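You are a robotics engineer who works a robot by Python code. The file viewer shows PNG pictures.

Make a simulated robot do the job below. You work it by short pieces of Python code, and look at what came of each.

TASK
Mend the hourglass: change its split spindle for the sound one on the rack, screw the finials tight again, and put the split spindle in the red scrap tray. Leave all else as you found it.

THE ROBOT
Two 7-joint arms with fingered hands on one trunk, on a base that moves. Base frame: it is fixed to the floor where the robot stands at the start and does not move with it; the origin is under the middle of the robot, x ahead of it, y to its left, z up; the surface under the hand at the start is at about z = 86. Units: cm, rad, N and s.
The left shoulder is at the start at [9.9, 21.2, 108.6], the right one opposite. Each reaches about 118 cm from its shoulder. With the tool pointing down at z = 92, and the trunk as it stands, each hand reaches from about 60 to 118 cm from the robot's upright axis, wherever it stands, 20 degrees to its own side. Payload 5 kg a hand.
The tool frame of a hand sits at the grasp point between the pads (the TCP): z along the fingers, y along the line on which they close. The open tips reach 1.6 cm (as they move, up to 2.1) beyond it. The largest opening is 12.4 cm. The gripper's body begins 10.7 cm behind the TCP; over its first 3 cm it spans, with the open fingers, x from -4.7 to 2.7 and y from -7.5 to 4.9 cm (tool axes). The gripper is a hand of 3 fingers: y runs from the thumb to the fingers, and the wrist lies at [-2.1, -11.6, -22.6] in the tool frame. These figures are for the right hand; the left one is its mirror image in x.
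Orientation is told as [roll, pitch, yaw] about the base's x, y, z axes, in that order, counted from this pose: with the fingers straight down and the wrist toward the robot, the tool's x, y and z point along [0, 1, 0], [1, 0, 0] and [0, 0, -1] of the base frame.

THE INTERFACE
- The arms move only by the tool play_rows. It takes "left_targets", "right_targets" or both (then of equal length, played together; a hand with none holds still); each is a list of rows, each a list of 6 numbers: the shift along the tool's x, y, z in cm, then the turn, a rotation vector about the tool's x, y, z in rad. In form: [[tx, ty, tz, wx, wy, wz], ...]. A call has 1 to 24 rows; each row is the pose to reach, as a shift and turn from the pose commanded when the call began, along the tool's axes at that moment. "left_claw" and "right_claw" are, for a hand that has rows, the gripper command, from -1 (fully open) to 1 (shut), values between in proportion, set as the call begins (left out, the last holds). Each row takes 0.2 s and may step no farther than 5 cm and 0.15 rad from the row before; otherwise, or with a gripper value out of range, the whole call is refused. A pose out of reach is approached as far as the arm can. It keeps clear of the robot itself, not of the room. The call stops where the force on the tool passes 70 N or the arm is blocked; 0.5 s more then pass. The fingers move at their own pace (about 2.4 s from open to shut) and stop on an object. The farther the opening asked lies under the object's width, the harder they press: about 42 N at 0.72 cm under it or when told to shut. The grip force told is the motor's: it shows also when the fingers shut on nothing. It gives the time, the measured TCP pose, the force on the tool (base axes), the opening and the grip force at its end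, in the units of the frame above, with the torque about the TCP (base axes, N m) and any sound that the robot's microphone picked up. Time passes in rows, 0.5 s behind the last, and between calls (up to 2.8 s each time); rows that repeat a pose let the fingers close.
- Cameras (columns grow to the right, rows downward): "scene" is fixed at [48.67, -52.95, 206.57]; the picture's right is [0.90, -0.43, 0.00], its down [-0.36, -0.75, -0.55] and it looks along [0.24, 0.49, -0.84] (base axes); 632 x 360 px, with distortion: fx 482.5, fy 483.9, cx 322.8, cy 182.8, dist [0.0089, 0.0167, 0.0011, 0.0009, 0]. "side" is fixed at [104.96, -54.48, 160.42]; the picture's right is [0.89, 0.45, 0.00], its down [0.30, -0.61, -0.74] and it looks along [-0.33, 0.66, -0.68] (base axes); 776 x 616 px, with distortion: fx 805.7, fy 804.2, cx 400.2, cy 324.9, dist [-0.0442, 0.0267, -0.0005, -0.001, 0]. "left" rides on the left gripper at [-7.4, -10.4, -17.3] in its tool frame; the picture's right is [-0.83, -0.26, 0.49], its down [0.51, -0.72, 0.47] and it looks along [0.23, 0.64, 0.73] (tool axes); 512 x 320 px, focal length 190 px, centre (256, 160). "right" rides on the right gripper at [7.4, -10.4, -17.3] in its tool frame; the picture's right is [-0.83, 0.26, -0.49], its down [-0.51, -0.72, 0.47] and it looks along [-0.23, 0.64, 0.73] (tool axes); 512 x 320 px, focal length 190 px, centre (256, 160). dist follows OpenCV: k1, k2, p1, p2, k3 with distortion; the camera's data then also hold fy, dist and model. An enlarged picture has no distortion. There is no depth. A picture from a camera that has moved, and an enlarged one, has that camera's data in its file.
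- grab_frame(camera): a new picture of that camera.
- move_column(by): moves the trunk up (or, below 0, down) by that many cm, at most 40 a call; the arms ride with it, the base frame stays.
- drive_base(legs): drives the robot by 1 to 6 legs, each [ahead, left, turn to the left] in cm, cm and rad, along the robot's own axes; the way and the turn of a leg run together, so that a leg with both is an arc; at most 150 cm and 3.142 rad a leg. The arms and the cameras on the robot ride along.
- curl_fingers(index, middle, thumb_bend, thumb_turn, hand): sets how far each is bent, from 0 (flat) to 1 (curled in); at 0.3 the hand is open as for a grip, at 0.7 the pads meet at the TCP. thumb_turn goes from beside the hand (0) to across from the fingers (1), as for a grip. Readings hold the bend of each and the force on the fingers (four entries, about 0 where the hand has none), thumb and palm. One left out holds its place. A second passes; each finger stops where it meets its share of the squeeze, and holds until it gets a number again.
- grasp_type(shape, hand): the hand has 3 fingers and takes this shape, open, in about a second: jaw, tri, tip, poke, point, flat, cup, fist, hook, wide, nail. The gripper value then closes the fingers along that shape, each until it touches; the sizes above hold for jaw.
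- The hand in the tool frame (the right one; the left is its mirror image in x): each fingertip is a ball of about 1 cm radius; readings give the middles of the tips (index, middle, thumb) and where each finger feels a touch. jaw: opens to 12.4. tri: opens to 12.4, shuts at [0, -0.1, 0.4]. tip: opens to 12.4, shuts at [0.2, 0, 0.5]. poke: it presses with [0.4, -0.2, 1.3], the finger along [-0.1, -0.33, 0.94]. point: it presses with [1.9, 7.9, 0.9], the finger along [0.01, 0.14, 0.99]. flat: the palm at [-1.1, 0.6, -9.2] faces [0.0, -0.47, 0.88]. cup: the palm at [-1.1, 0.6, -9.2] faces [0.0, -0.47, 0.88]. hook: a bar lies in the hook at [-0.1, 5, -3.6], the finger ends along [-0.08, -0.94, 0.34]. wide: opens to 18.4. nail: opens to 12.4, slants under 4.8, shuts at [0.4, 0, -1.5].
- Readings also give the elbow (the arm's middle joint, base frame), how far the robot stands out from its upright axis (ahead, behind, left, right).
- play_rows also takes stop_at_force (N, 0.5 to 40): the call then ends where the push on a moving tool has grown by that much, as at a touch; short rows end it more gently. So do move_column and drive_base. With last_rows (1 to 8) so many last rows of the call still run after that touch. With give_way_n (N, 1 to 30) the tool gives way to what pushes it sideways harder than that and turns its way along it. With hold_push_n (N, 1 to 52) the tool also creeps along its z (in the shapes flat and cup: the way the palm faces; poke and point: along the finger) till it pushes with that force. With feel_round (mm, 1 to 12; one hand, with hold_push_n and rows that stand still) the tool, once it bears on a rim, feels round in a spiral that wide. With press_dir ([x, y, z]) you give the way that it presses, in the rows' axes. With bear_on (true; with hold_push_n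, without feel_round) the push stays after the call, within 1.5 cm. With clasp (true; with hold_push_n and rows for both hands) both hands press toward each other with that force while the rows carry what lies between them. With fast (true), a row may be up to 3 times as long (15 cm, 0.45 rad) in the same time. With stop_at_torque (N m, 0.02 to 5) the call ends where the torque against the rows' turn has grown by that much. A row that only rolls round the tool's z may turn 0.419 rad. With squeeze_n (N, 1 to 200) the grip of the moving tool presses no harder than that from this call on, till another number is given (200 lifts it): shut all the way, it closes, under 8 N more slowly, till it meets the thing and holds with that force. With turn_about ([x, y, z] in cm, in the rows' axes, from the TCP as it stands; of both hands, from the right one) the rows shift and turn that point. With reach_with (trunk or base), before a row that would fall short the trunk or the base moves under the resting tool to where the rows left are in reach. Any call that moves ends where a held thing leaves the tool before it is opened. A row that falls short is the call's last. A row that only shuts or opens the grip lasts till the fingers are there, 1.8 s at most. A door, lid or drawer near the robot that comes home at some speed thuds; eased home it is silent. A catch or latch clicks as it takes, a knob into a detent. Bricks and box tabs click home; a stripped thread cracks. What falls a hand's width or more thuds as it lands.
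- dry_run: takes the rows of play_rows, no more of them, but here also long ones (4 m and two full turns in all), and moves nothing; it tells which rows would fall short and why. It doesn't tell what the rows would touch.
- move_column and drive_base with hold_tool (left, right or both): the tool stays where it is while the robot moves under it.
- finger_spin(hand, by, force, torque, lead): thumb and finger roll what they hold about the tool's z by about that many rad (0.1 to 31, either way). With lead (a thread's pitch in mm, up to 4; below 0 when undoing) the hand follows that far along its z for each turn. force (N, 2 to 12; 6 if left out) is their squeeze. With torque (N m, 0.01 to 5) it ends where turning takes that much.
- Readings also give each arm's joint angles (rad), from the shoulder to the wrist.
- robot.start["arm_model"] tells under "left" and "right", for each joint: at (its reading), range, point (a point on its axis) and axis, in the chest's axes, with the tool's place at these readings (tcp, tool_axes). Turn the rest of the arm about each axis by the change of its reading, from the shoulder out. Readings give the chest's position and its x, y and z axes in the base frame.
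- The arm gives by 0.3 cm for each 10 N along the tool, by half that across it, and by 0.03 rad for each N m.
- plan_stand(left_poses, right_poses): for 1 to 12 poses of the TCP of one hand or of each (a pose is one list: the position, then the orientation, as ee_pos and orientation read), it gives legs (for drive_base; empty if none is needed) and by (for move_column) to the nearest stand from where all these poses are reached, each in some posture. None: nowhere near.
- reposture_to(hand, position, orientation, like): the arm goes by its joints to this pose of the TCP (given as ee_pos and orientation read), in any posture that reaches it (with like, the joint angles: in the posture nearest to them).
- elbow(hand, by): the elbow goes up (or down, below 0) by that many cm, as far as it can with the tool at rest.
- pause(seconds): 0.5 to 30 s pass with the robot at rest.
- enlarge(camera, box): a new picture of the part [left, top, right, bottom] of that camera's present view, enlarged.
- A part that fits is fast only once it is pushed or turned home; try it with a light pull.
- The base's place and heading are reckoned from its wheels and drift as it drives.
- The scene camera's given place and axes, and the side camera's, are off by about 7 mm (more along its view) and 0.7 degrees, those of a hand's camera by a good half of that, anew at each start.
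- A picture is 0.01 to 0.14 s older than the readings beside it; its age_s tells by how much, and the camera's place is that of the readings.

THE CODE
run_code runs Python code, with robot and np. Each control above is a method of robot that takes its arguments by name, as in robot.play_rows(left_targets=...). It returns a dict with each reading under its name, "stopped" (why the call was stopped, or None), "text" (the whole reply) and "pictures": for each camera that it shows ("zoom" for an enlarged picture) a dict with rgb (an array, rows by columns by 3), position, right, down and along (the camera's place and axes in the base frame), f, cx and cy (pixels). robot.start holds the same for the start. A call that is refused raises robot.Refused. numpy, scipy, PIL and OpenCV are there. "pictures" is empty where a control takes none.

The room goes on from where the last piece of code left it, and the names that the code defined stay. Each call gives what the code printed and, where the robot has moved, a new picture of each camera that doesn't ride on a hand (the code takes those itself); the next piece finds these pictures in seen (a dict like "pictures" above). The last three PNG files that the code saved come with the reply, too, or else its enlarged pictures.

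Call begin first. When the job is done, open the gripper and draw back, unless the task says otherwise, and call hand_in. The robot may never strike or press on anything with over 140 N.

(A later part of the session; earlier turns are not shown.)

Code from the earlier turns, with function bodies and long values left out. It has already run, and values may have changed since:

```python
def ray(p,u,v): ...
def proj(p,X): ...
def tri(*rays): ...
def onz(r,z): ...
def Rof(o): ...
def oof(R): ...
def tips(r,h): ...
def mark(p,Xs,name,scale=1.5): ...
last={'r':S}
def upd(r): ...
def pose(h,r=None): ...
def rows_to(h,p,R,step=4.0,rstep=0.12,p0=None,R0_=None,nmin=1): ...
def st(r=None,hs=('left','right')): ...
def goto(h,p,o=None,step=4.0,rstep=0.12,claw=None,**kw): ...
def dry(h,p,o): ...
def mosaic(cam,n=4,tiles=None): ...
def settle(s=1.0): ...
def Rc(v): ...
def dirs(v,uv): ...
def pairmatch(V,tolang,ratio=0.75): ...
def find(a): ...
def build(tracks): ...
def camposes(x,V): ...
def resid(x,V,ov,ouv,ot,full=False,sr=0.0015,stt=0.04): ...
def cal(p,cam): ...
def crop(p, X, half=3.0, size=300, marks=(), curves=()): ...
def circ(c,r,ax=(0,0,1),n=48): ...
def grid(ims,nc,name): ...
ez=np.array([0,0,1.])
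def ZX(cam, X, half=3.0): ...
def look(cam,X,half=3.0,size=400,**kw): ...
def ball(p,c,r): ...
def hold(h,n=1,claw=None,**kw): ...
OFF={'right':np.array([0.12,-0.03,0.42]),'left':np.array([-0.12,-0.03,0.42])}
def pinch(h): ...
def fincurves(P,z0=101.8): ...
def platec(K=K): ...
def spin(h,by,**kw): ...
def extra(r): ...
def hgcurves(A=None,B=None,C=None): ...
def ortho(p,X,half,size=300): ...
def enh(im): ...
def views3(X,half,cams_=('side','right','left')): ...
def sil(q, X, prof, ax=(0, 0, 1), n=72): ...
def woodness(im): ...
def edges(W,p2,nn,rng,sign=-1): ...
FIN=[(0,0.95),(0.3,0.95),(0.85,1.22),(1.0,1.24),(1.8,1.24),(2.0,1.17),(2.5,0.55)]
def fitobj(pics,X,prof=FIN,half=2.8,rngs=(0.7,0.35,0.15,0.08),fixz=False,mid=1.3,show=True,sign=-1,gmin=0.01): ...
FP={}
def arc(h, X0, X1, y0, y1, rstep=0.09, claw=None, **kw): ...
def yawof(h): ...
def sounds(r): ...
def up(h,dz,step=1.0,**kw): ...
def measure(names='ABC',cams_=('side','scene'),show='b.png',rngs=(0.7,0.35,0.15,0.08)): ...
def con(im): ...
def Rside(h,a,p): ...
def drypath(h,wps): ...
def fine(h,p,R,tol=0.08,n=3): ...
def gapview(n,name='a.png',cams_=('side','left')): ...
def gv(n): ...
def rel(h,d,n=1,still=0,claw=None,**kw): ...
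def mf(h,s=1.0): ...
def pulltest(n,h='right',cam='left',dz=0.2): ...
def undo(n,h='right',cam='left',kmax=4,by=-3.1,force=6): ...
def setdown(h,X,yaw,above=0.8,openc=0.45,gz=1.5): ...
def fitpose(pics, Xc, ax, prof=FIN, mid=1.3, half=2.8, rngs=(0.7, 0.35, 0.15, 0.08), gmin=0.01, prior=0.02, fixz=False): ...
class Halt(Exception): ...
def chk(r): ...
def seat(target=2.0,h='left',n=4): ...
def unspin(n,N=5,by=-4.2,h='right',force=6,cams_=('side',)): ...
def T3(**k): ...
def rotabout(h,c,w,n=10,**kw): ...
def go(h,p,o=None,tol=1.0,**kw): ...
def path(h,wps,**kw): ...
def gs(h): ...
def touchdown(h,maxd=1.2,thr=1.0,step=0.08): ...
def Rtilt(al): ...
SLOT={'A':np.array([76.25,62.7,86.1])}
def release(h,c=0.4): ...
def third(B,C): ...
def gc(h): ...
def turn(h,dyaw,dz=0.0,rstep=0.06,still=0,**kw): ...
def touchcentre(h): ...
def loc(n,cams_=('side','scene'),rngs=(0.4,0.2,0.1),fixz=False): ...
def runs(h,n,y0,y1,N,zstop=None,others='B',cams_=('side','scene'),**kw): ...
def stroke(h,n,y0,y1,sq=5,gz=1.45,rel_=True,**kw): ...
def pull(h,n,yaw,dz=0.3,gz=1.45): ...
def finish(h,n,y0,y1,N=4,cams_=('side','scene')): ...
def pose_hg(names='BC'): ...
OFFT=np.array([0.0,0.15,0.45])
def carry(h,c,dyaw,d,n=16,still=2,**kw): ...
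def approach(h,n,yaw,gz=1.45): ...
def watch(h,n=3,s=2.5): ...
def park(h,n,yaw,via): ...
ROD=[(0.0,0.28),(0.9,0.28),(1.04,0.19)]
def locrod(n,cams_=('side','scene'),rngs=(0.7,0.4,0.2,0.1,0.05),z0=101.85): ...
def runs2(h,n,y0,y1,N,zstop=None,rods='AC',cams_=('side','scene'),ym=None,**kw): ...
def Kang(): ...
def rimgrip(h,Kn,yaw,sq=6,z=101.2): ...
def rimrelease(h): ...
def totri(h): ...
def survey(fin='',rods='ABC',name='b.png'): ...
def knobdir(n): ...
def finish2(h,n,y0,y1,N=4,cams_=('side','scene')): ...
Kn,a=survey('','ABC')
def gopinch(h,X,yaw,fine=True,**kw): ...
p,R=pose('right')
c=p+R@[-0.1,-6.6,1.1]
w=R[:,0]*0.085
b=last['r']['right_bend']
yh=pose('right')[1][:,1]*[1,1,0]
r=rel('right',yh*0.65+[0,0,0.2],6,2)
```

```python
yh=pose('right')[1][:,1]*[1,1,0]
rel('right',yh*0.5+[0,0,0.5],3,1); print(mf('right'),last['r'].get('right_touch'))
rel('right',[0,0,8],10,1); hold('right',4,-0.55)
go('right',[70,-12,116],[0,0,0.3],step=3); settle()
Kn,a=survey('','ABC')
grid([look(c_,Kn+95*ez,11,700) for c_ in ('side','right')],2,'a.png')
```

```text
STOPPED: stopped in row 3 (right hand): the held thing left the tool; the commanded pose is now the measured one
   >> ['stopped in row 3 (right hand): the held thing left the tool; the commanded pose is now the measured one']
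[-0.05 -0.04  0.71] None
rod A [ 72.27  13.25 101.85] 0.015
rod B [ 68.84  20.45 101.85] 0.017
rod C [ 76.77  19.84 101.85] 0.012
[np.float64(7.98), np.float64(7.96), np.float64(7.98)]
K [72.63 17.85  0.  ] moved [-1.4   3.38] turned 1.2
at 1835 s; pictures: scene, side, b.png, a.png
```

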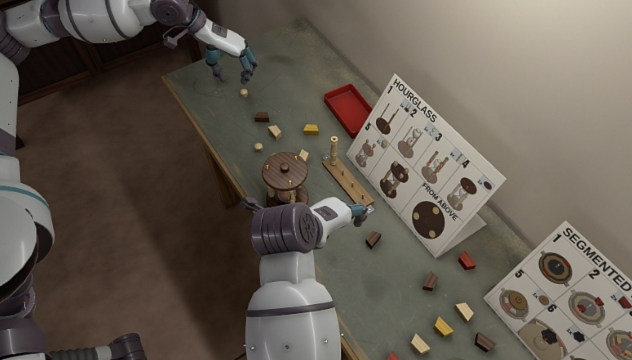

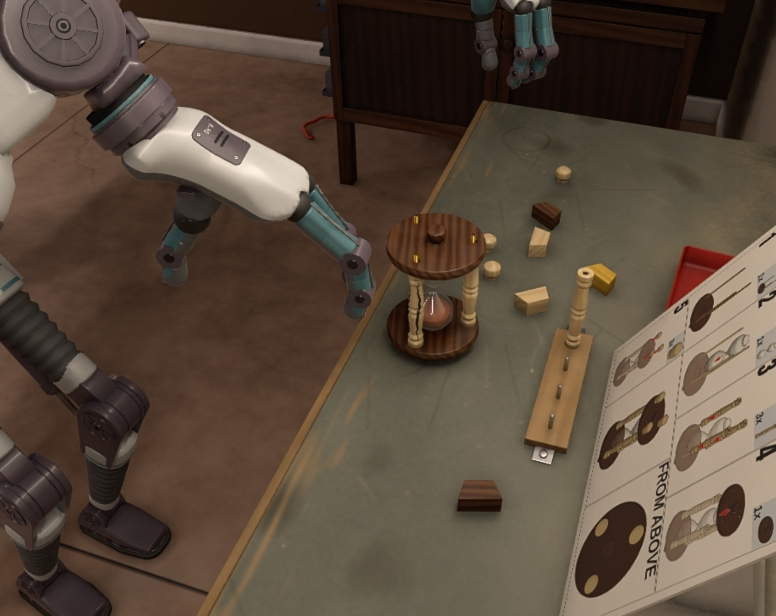

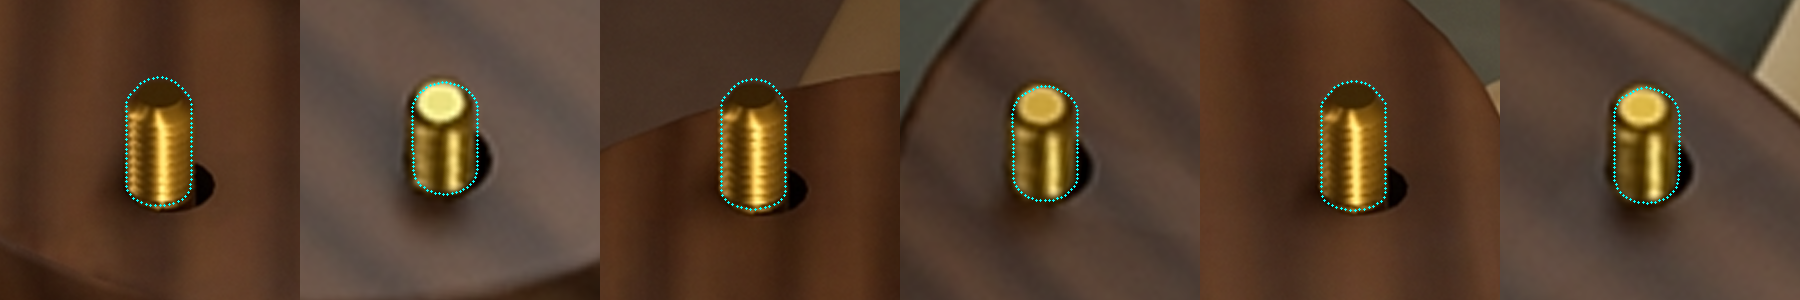

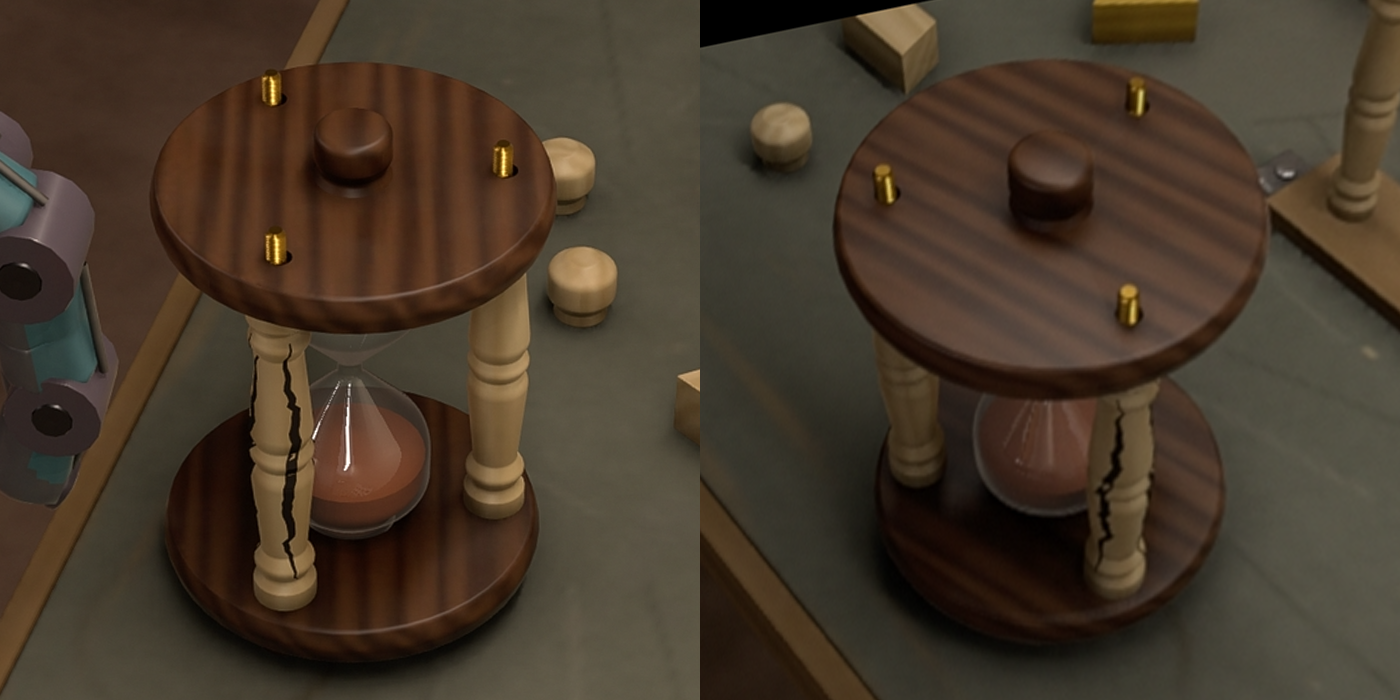

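```python
go('right',[66,-28,116],[0,0,0.2],step=3); OFF['right']=OFFT.copy()
KNOB=[(0.65,1.1),(0.85,1.2),(1.4,1.2),(1.62,1.05)]
def locplate(X0,cams_=('side','scene'),fixz=True):
    # outline of the disc (underside at X0[2]) in the given cameras
    return fitobj([ZX(c,X0+0.6*ez,7.2) for c in cams_],X0,PLATE,half=7.2,rngs=(0.5,0.3,0.2,0.12),mid=0.6,sign=0,fixz=fixz)
PLATE=[(0.0,5.8),(0.25,6.05),(0.57,6.12),(0.9,6.05),(1.15,5.8)]
Xp,e,ims=locplate(Kn+100.7*ez); print(Xp,e)
KG=Xp*[1,1,0]+102.9*ez
hold('left',3,0.48)
chk(gopinch('left',KG+8*ez,-0.3,step=2.5,fine=False)); chk(gopinch('left',KG+3*ez,-0.3,step=1.5)); chk(gopinch('left',KG,-0.3,step=0.5,stop_at_force=2.5)); print(mf('left'),gc('left'))
ims+=[look('side',KG,3.5,300,curves=[circ(KG+0.3*ez,1.2)])['im'],look('left',KG,3.5,300,curves=[circ(KG+0.3*ez,1.2)])['im']]
chk(hold('left',10,1.0,squeeze_n=4.5)); print(mf('left')); watch('left',2)
grid(ims,4,'a.png')
```

```text
[ 72.69  18.   100.7 ] 0.04701532840642098
STOPPED: stopped in row 7 (left hand): the force on the tool changed by as much as was asked; the commanded pose now lies on the row's line, as far along as the tool got
Traceback (most recent call last):
  File "code102", line 10, in <module>
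    chk(gopinch('left',KG+8*ez,-0.3,step=2.5,fine=False)); chk(gopinch('left',KG+3*ez,-0.3,step=1.5)); chk(gopinch('left',KG,-0.3,step=0.5,stop_at_force=2.5)); print(mf('left'),gc('left'))
                                                                                                       ~~~^^^^^^^^^^^^^^^^^^^^^^^^^^^^^^^^^^^^^^^^^^^^^^^^^^^^
  File "code38", line 3, in chk
    if r['stopped']: raise Halt(r['stopped'])
                     ^^^^^^^^^^^^^^^^^^^^^^^^
Halt: stopped in row 7 (left hand): the force on the tool changed by as much as was asked; the commanded pose now lies on the row's line, as far along as the tool got
at 1847 s; pictures: scene, side, 2496_zoom.png, 2498_zoom.png
```

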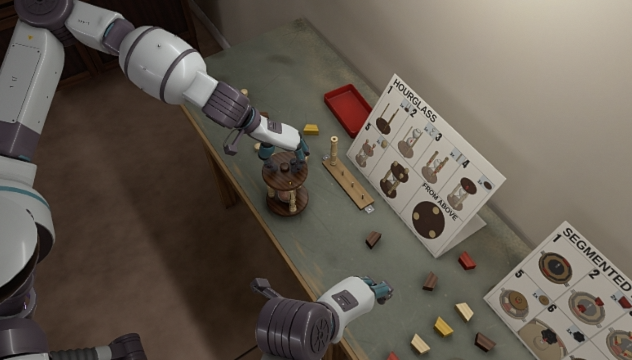

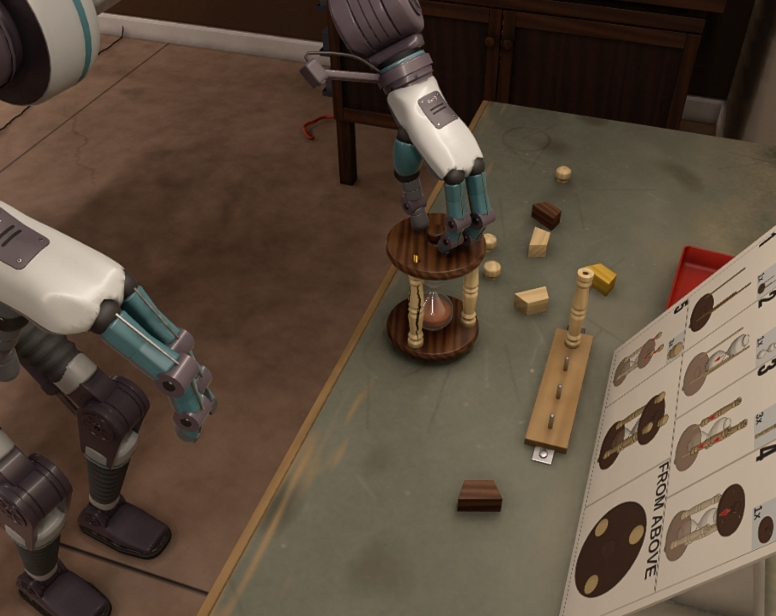

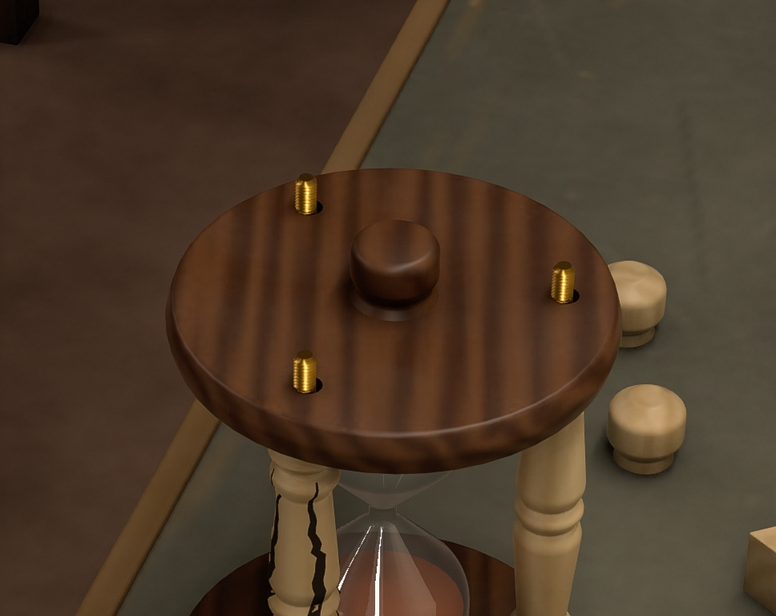

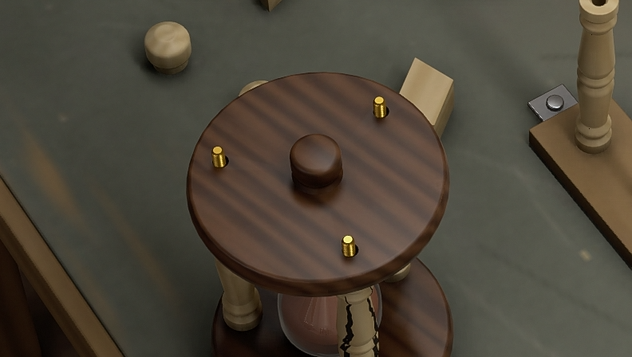

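```python
print(mf('left'),gc('left'),last['r'].get('left_touch'),last['r']['left_finger forces'],tips(last['r'],'left'))
grid([look(c,KG,4.5,500,curves=[circ(KG+0.3*ez,1.2)]) for c in ('side','scene','left')],3,'a.png'); grid(ims,2,'b.png')
```

```text
[0.31 0.07 0.95] [ 72.75  17.94 102.94] [None, None, [-0.52, -3.21, 1.72]] [0.0, 0.1, 0.1, 0.1, 1.5, 0.0] [[ 74.67  16.05 102.9 ]
 [ 75.47  18.35 102.93]
 [ 70.11  18.78 102.97]]
at 1848 s; pictures: scene, side, a.png, b.png
```

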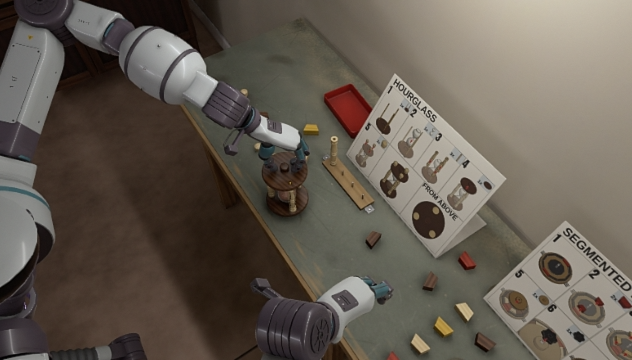

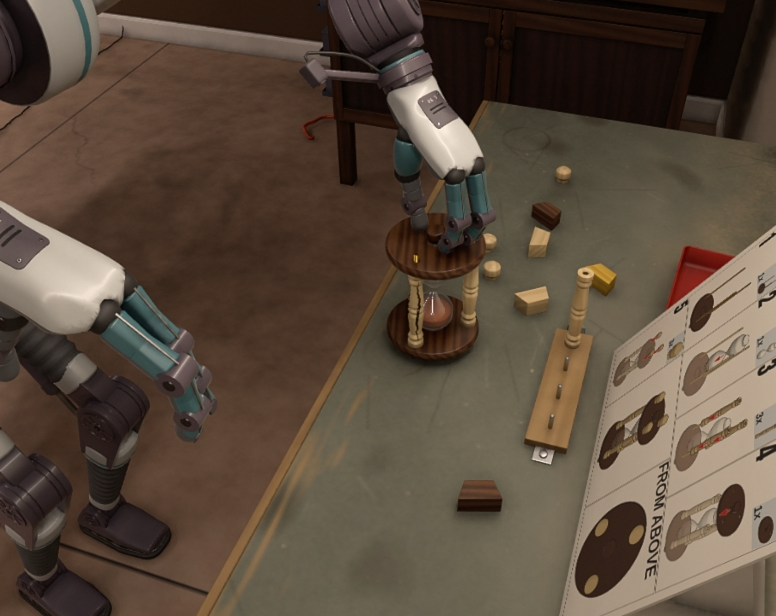

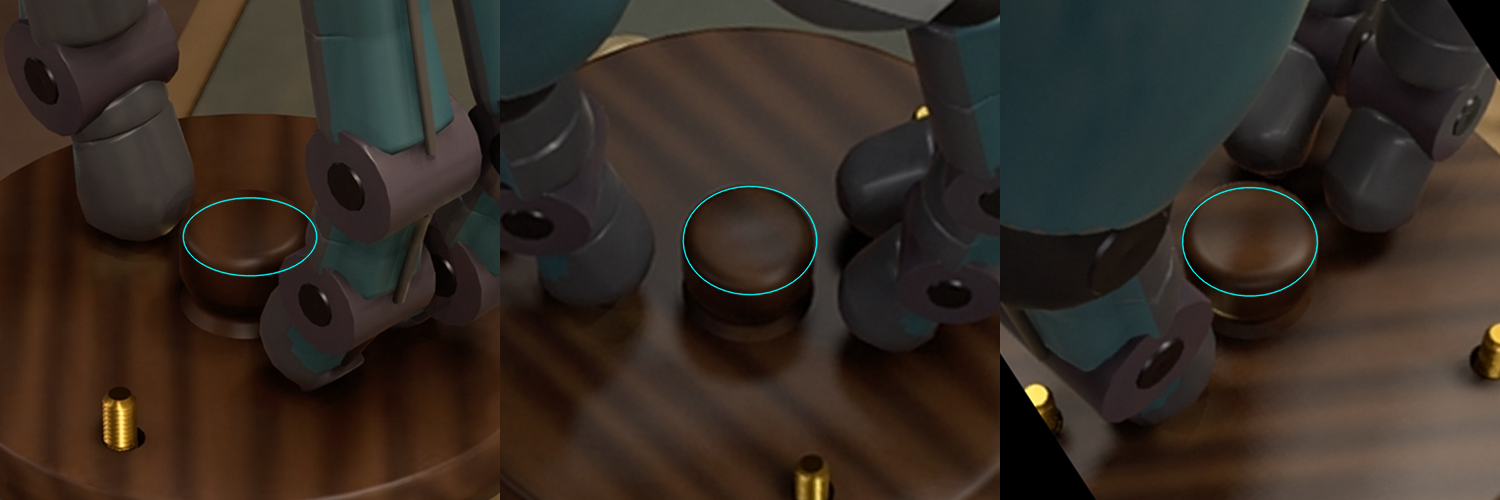

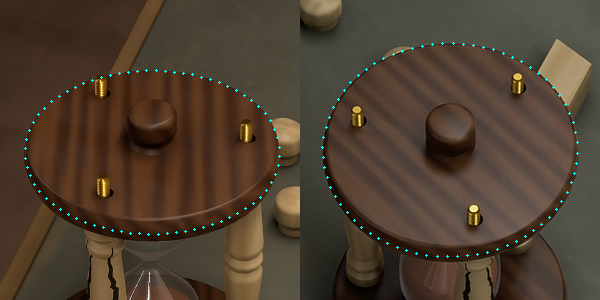

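```python
rel('left',[0,0,0.08],1,2); print(mf('left'),gc('left'))
chk(hold('left',10,1.0,squeeze_n=4.5)); print(mf('left')); watch('left',2)
grid([look(c,KG,4.5,500,curves=[circ(KG+0.3*ez,1.2)]) for c in ('side','scene','left')],3,'a.png')
```

```text
[ 0.04 -0.17 -0.16] [ 72.75  17.95 102.93]
[ 0.2  -0.13  0.59]
  w 1.61 [[-1.24, 1.81, 0.47], [1.15, 1.62, 0.55], [-0.06, -2.0, 0.44]] [[-0.8, 1.11, 0.48], [0.69, 0.98, 0.54], [-0.07, -1.07, 0.35]] [1.0, 1.5, 0.0, 0.1, 2.3, 0.0] [-0.14  0.12]
  w 1.61 [[-1.24, 1.81, 0.47], [1.15, 1.62, 0.55], [-0.06, -2.0, 0.44]] [[-0.87, 1.15, 0.49], [0.69, 0.98, 0.55], [-0.06, -1.12, 0.35]] [1.1, 1.5, 0.0, 0.0, 2.3, 0.0] [-0.18  0.12]
at 1859 s; pictures: scene, side, a.png
```

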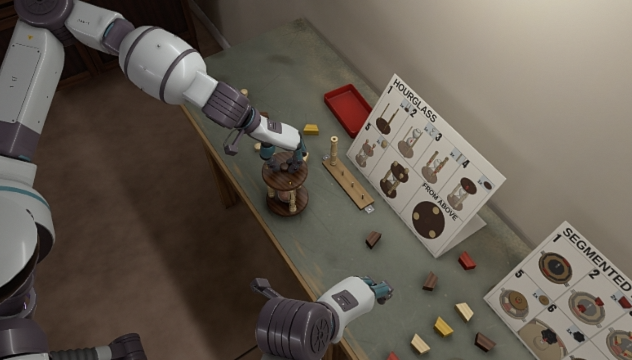

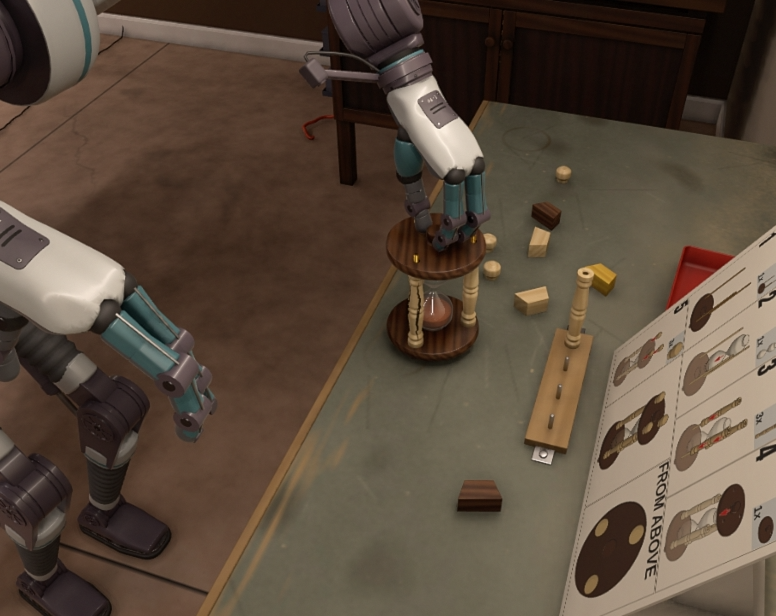

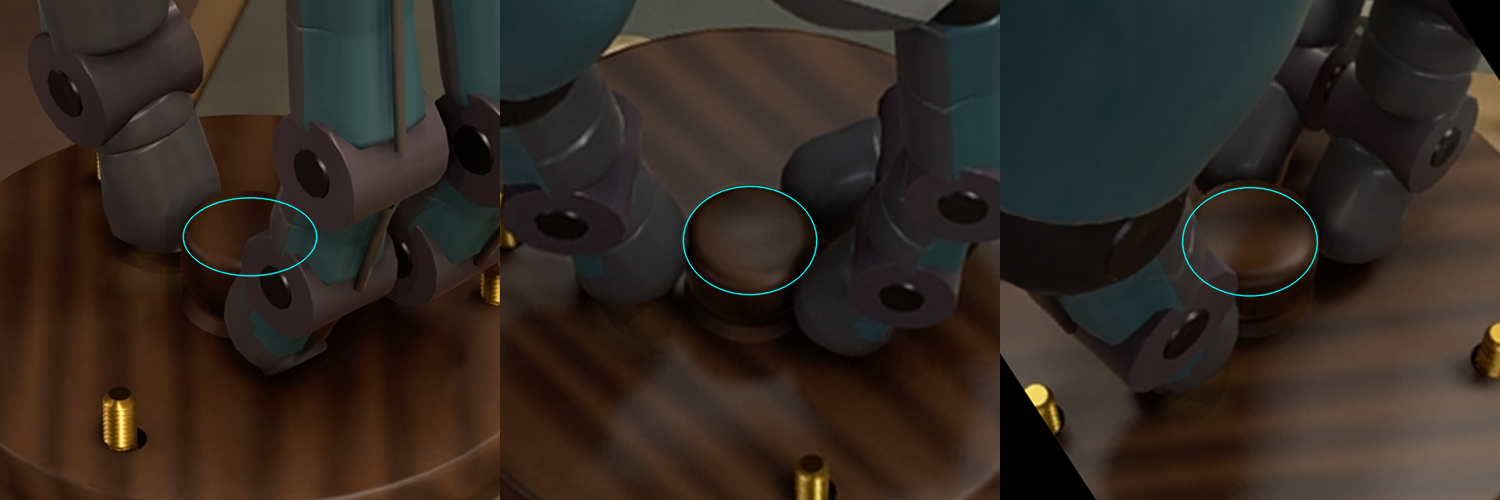

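```python
chk(hold('left',6,1.0,squeeze_n=6.3)); print(mf('left')); watch('left',1)
ims=[look('side',FP['A']+0.3*ez,1.5,300)]
r=chk(rel('left',[0,0,0.45],5,2)); print(mf('left'),gc('left')); ims.append(look('side',FP['A']+0.3*ez,1.5,300))
watch('left',3,4); ims.append(look('side',FP['A']+0.3*ez,1.5,300)); print(mf('left'))
grid(ims,3,'b.png')
grid([look(c_,Kn+99*ez,8,600) for c_ in ('side','scene')],2,'a.png')
```

```text
[ 0.09  0.2  -0.02]
  w 1.63 [[-1.29, 1.69, 0.55], [1.15, 1.62, 0.55], [0.01, -2.03, 0.4]] [[-0.72, 1.1, 0.45], [0.72, 1.05, 0.53], [-0.08, -1.08, 0.31]] [2.9, 2.5, 0.1, 0.0, 5.4, 0.1] [-0.03  0.12]
[-0.11  0.16 -0.93] [ 72.77  18.09 103.52]
  w 1.58 [[-1.29, 1.69, 0.55], [1.15, 1.62, 0.55], [0.01, -2.03, 0.4]] [[-0.8, 0.98, 0.52], [0.68, 1.01, 0.47], [-0.12, -1.11, 0.22]] [3.5, 2.3, 0.0, 0.0, 5.6, 0.1] [-0.04  0.07]
  w 1.58 [[-1.29, 1.69, 0.55], [1.15, 1.62, 0.55], [0.01, -2.03, 0.4]] [[-0.78, 1.02, 0.44], [0.75, 1.0, 0.51], [-0.03, -1.05, 0.33]] [3.5, 2.3, 0.0, 0.1, 5.5, 0.0] [-0.03  0.12]
  w 1.58 [[-1.29, 1.69, 0.55], [1.15, 1.62, 0.55], [0.01, -2.03, 0.4]] [[-0.81, 1.06, 0.41], [0.7, 1.06, 0.41], [-0.1, -1.08, 0.28]] [3.5, 2.4, 0.1, 0.0, 5.5, 0.1] [-0.06  0.12]
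[-0.3   0.03 -0.97]
at 1879 s; pictures: scene, side, b.png, a.png
```

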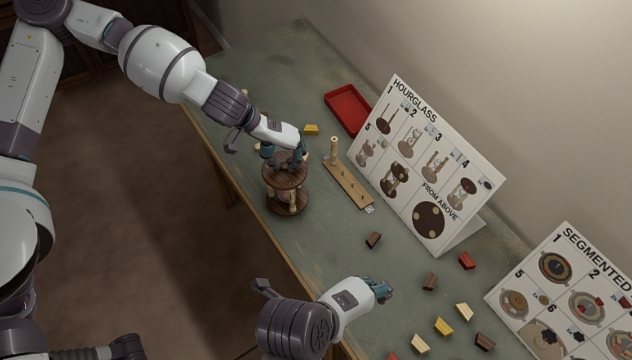

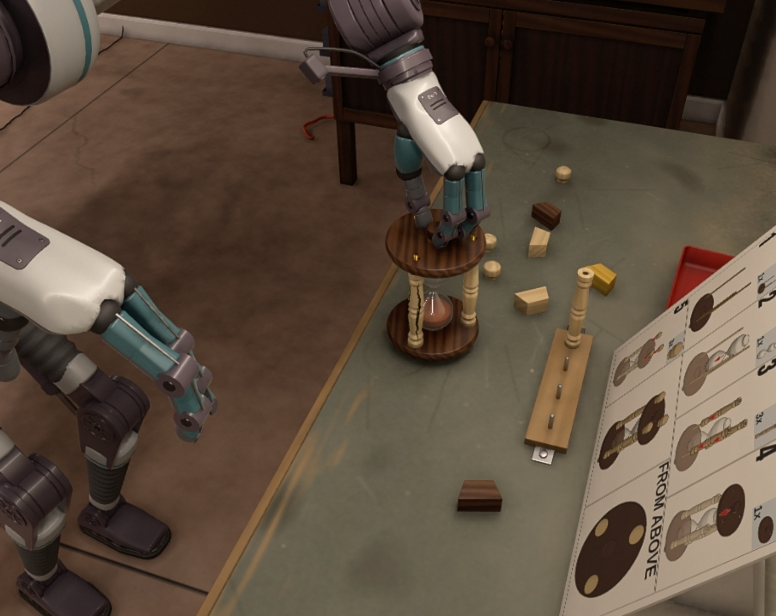

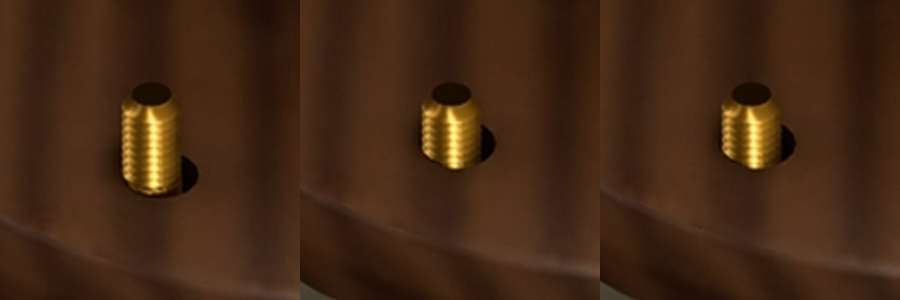

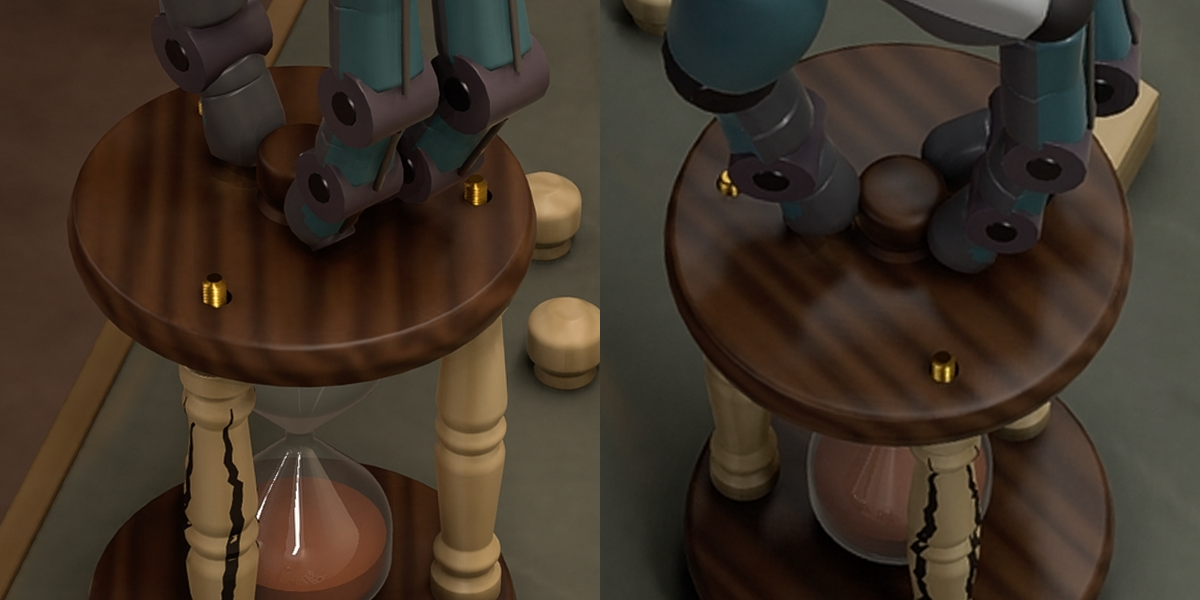

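```python
for k in range(6):
    r=chk(rel('left',[-0.05,-0.07,0.4] if k==0 else [0,0,0.4],4,3)); print(r['left_mean force'],gc('left'),r['left_gripper_width'],r['left_finger forces'])
    if r['left_mean force'][2]<-2.2: raise Halt('drag')
grid([look(c_,Kn+99*ez,9,600) for c_ in ('side','scene','right')],3,'a.png')
```

```text
[0.06, -0.14, -0.67] [ 72.79  17.95 103.85] 1.58 [3.5, 2.3, 0.0, 0.0, 5.5, 0.0]
[0.33, 0.02, -1.02] [ 72.74  18.11 104.32] 1.58 [3.7, 2.3, 0.1, 0.0, 5.5, 0.0]
[-0.06, 0.08, -0.58] [ 72.75  18.12 104.71] 1.58 [3.5, 2.3, 0.1, 0.0, 5.6, 0.0]
[-0.27, 0.04, -0.87] [ 72.74  17.85 105.1 ] 1.58 [3.5, 2.4, 0.1, 0.0, 5.7, 0.0]
[-0.38, -0.13, -1.07] [ 72.63  17.87 105.44] 1.58 [3.6, 2.4, 0.0, 0.1, 5.7, 0.1]
[0.08, -0.11, -0.78] [ 72.8   18.   105.97] 1.58 [3.6, 2.3, 0.1, 0.1, 5.7, 0.1]
at 1888 s; pictures: scene, side, a.png
```

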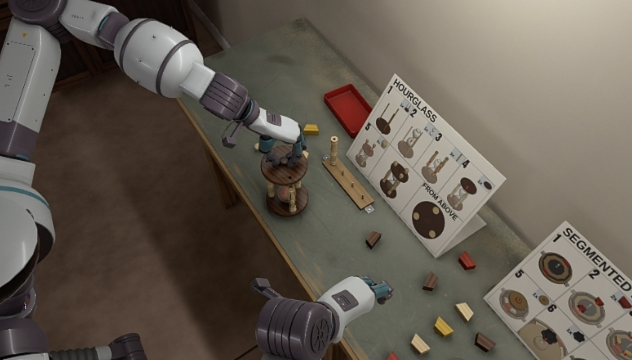

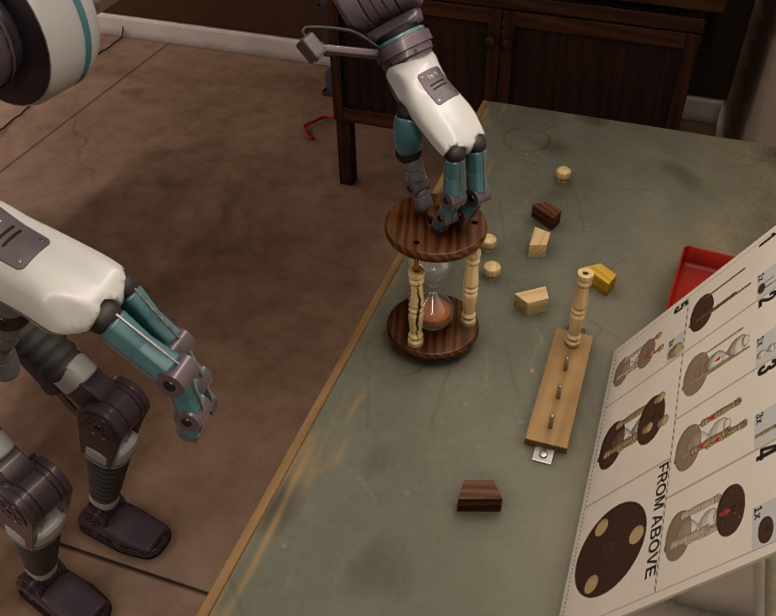

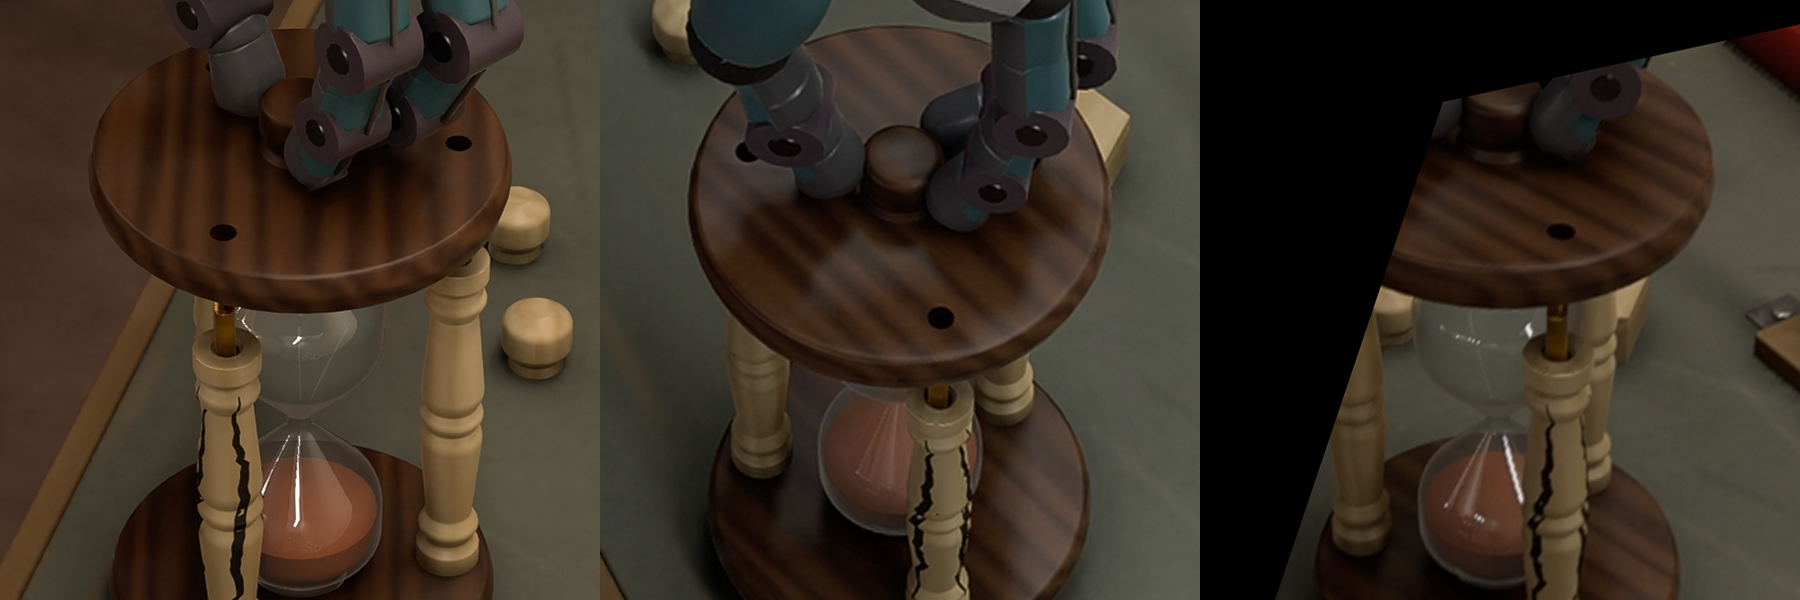

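```python
chk(rel('left',[0,0,2.5],5,1))
for p in ([78,36,108],[87,56,97],[88,59,91]):
    chk(gopinch('left',p,-0.3,fine=False,step=1.2)); gs('left')
SLOT['P']=np.array([88,59,86.1])
chk(gopinch('left',SLOT['P']+(2.3+0.6)*ez,-0.3,step=0.7)); gs('left'); print(mf('left'))
ok=touchdown('left',1.1,thr=2.2)
grid([look(c_,SLOT['P']+1*ez,9,600) for c_ in ('side','scene')],2,'a.png')
```

```text
grip 1.58 [[-1.29, 1.69, 0.55], [1.15, 1.62, 0.55], [0.01, -2.03, 0.4]] [3.6, 2.4, 0.0, 0.0, 5.5, 0.0]
  grip 1.58 [[-1.29, 1.69, 0.55], [1.15, 1.62, 0.55], [0.01, -2.03, 0.4]] [3.6, 2.6, 0.1, 0.0, 5.5, 0.1]
  grip 1.58 [[-1.29, 1.69, 0.55], [1.15, 1.62, 0.55], [0.01, -2.03, 0.4]] [3.7, 2.5, 0.1, 0.1, 5.4, 0.0]
  grip 1.58 [[-1.29, 1.69, 0.55], [1.15, 1.62, 0.55], [0.01, -2.03, 0.4]] [3.5, 2.6, 0.1, 0.0, 5.4, 0.1]
[-0.01 -0.2  -0.86]
touchdown after 0.48 [0.44 0.31 2.42] [87.97 58.96 89.04]
at 1915 s; pictures: scene, side, a.png
```

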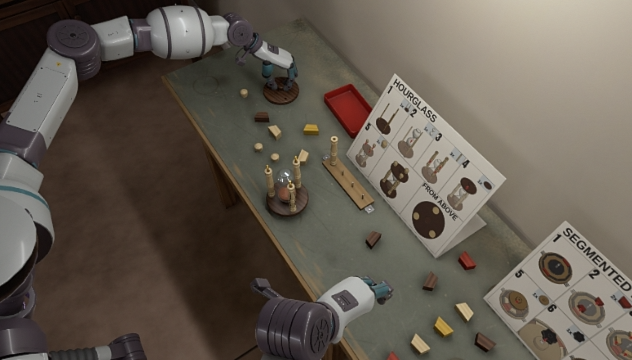

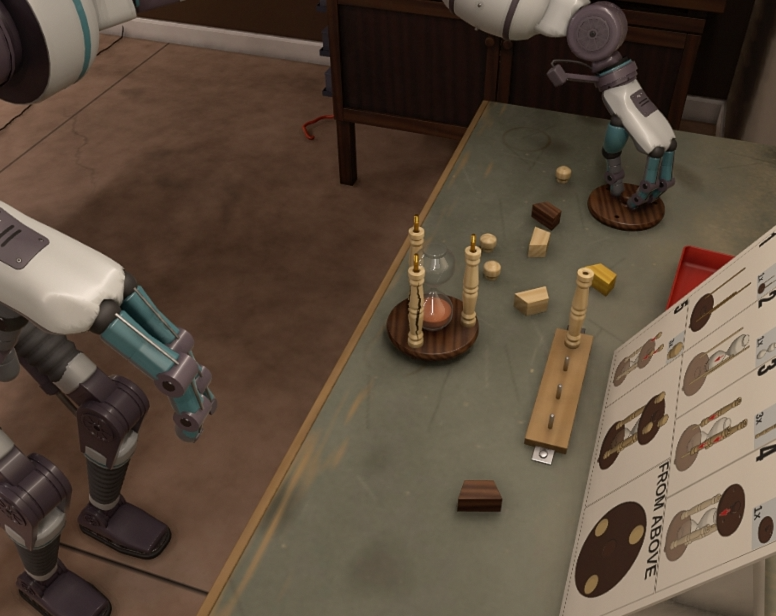

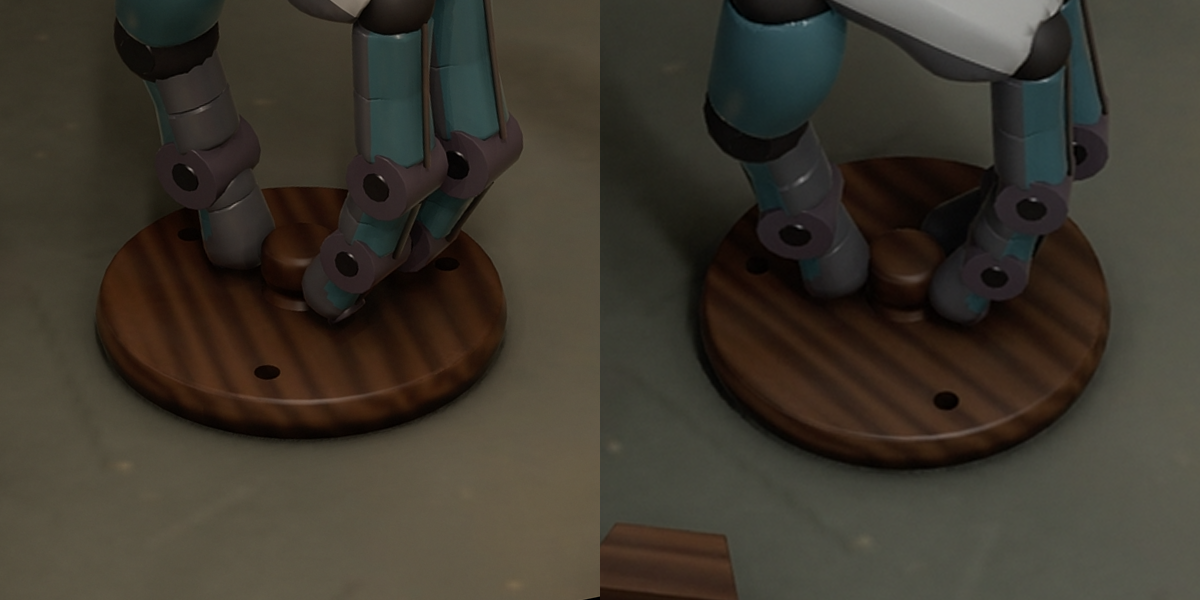

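```python
print(FIN,ROD,PLATE)
st(); gs('left')
rel('left',[0,0,0.1],1,2)
release('left',0.4); st(); gs('left')
up('left',6,step=0.7); st()
PL=locplate([88,59,86.1]); print(PL)
```

```text
[(0, 0.95), (0.3, 0.95), (0.85, 1.22), (1.0, 1.24), (1.8, 1.24), (2.0, 1.17), (2.5, 0.55)] [(0.0, 0.28), (0.9, 0.28), (1.04, 0.19)] [(0.0, 5.8), (0.25, 6.05), (0.57, 6.12), (0.9, 6.05), (1.15, 5.8)]
left p [87.97, 58.96, 89.04] o [-0.003, 0.001, -0.297] F [0.7, -0.5, 1.4] T [0.0, -0.02, 0.06] w 1.39 gf 6.9 ff [3.6, 3.3, 0.0, 0.0, 5.4, 0.0]
right p [65.81, -28.08, 116.19] o [-0.001, -0.01, 0.194] F [-0.4, 0.4, -0.1] T [0.0, 0.04, 0.0] w 14.38 gf 0.0 ff [0.0, 0.2, 0.0, 0.1, 0.1, 0.1]
  grip 1.39 [[-1.18, 1.68, 0.42], [1.21, 1.61, 0.56], [0.01, -2.06, 0.37]] [3.6, 3.3, 0.0, 0.0, 5.4, 0.0]
left p [88.03, 59.0, 89.15] o [-0.003, 0.001, -0.297] F [0.1, 0.1, -0.1] T [0.03, 0.01, -0.02] w 3.54 gf 0.0 ff [0.0, 0.0, 0.0, 0.0, 0.0, 0.0]
right p [65.83, -28.07, 116.19] o [-0.001, -0.01, 0.194] F [-0.5, -0.4, 0.4] T [-0.01, 0.01, 0.0] w 14.38 gf 0.1 ff [0.1, 0.0, 0.0, 0.0, 0.0, 0.1]
  grip 3.54 [[-1.33, 2.83, 0.54], [1.27, 2.88, 0.49], [0.0, -2.89, 0.32]] [0.0, 0.0, 0.0, 0.0, 0.0, 0.0]
left p [88.09, 59.02, 95.1] o [-0.003, 0.003, -0.297] F [0.1, -0.6, 0.1] T [-0.01, 0.03, 0.01] w 3.54 gf 0.0 ff [0.1, 0.1, 0.0, 0.0, 0.0, 0.1]
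right p [65.82, -28.08, 116.19] o [-0.001, -0.01, 0.194] F [0.0, 1.0, -0.4] T [-0.01, -0.02, 0.01] w 14.38 gf 0.1 ff [0.1, 0.0, 0.0, 0.0, 0.1, 0.0]
(array([87.93, 58.79, 86.1 ]), np.float64(0.043492595951848415), [array([[[ 55,  51,  39],
        [ 56,  50,  40],
        [ 56,  51,  40],
        ...,
        [ 66,  57,  42],
        [ 65,  58,  43],
        [ 66,  59,  45]],

       [[ 56,  52,  39],
        [ 55,  51,  39],
        [ 55,  50,  39],
        ...,
        [ 65,  57,  42],
        [ 64,  57,  42],
        [ 65,  58,  43]],

       [[ 56,  53,  40],
        [ 56,  52,  39],
        [ 57,  51,  39],
        ...,
        [ 64,  56,  42],
        [ 65,  57,  42],
        [ 66,  59,  44]],

       ...,

       [[ 88,  82,  66],
        [ 89,  83,  68],
        [ 87,  82,  67],
        ...,
        [102,  90,  71],
        [104,  92,  73],
        [111,  99,  78]],

       [[ 89,  81,  66],
        [ 88,  82,  67],
        [ 88,  82,  66],
        ...,
        [ 48,  43,  33],
        [ 11,  10,   8],
        [  0,   0,   0]],

       [[ 89,  84,  67],
        [ 89,  83,  67],
        [ 88,  82,  65],
        ...,
        [  0,   0,   0],
        [  0,   0,   0],
        [  0,   0,   0]]], shape=(300, 300, 3), dtype=uint8), array([[[61, 61, 51],
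        [62, 62, 51],
        [64, 64, 52],
        ...,
        [78, 77, 66],
        [78, 78, 66],
        [79, 79, 68]],

       [[60, 60, 50],
        [61, 61, 51],
        [63, 62, 51],
        ...,
        [79, 78, 66],
        [79, 78, 67],
        [79, 78, 67]],

       [[58, 59, 49],
        [59, 60, 50],
        [60, 60, 50],
        ...,
        [80, 79, 68],
        [79, 77, 67],
        [79, 77, 67]],

       ...,

       [[67, 45, 32],
        [66, 45, 31],
        [66, 44, 31],
        ...,
        [84, 83, 74],
        [84, 83, 73],
        [86, 84, 74]],

       [[62, 41, 28],
        [61, 41, 29],
        [62, 42, 29],
        ...,
        [84, 83, 74],
        [85, 84, 74],
        [86, 85, 74]],

       [[57, 37, 25],
        [58, 38, 27],
        [59, 38, 27],
        ...,
        [86, 85, 75],
        [85, 85, 74],
        [85, 85, 74]]], shape=(300, 300, 3), dtype=uint8)])
at 1921 s; pictures: scene, side, 2595_zoom.png, 2597_zoom.png
```

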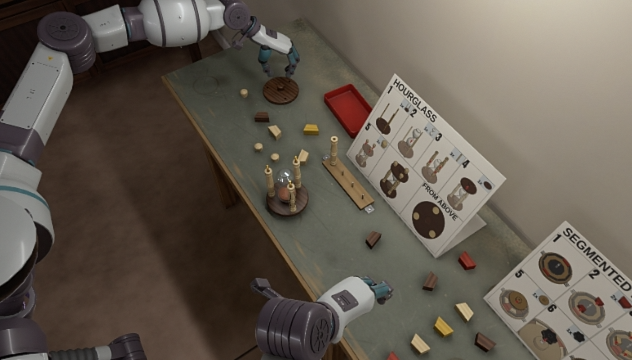

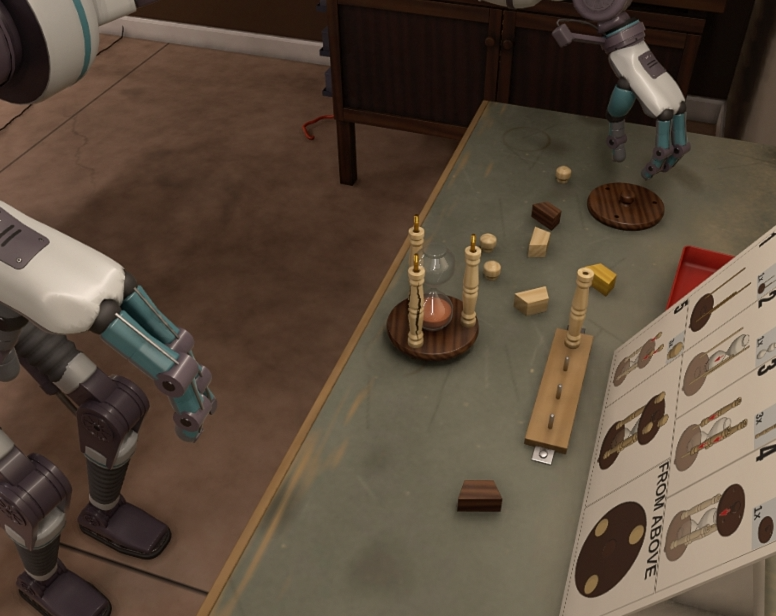

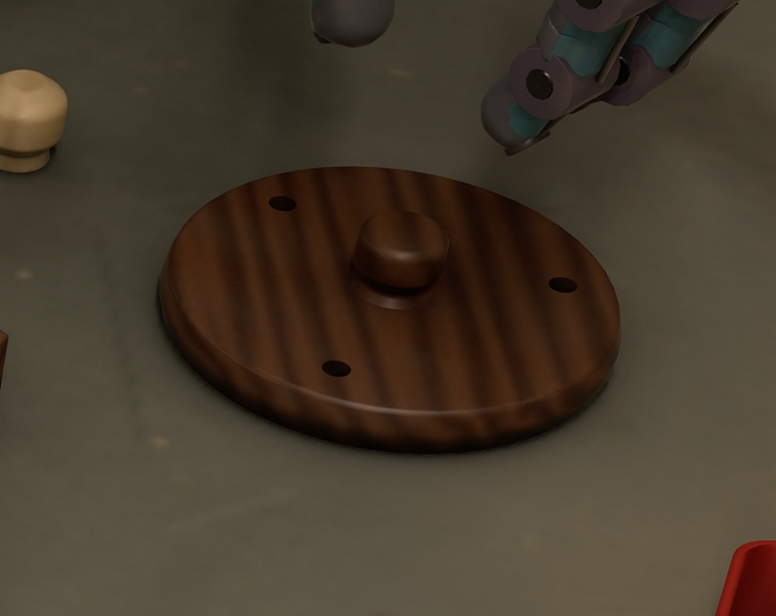

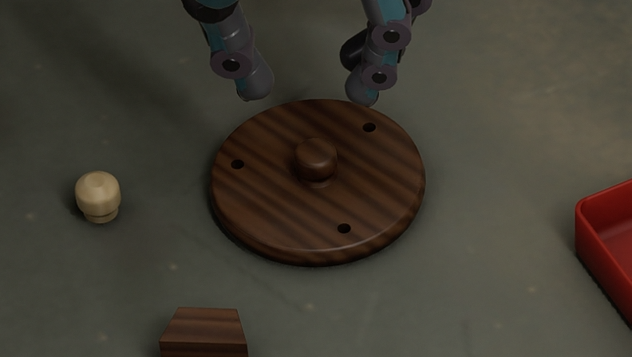

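```python
up('left',12,step=3)
print(Kn,FP)
ims=[look(c,[Kn[0],Kn[1],95],10,600) for c in ('side','scene')]
grid(ims,2,'a.png')
ims=[look(c,[90.5,20,93],8,600) for c in ('side','scene')]
grid(ims,2,'b.png')
ims=[look(c,np.r_[FP[n][:2],101.2],2.5,400,marks=[np.r_[FP[n][:2],102.9],np.r_[FP[n][:2],100.7]]) for c in ('side','scene') for n in 'ABC']
grid(ims,3,'c.png')
```

```text
[72.63 17.85  0.  ] {'A': array([ 72.27,  13.25, 101.85]), 'B': array([ 68.84,  20.45, 101.85]), 'C': array([ 76.77,  19.84, 101.85])}
at 1922 s; pictures: scene, side, a.png, b.png, c.png
```

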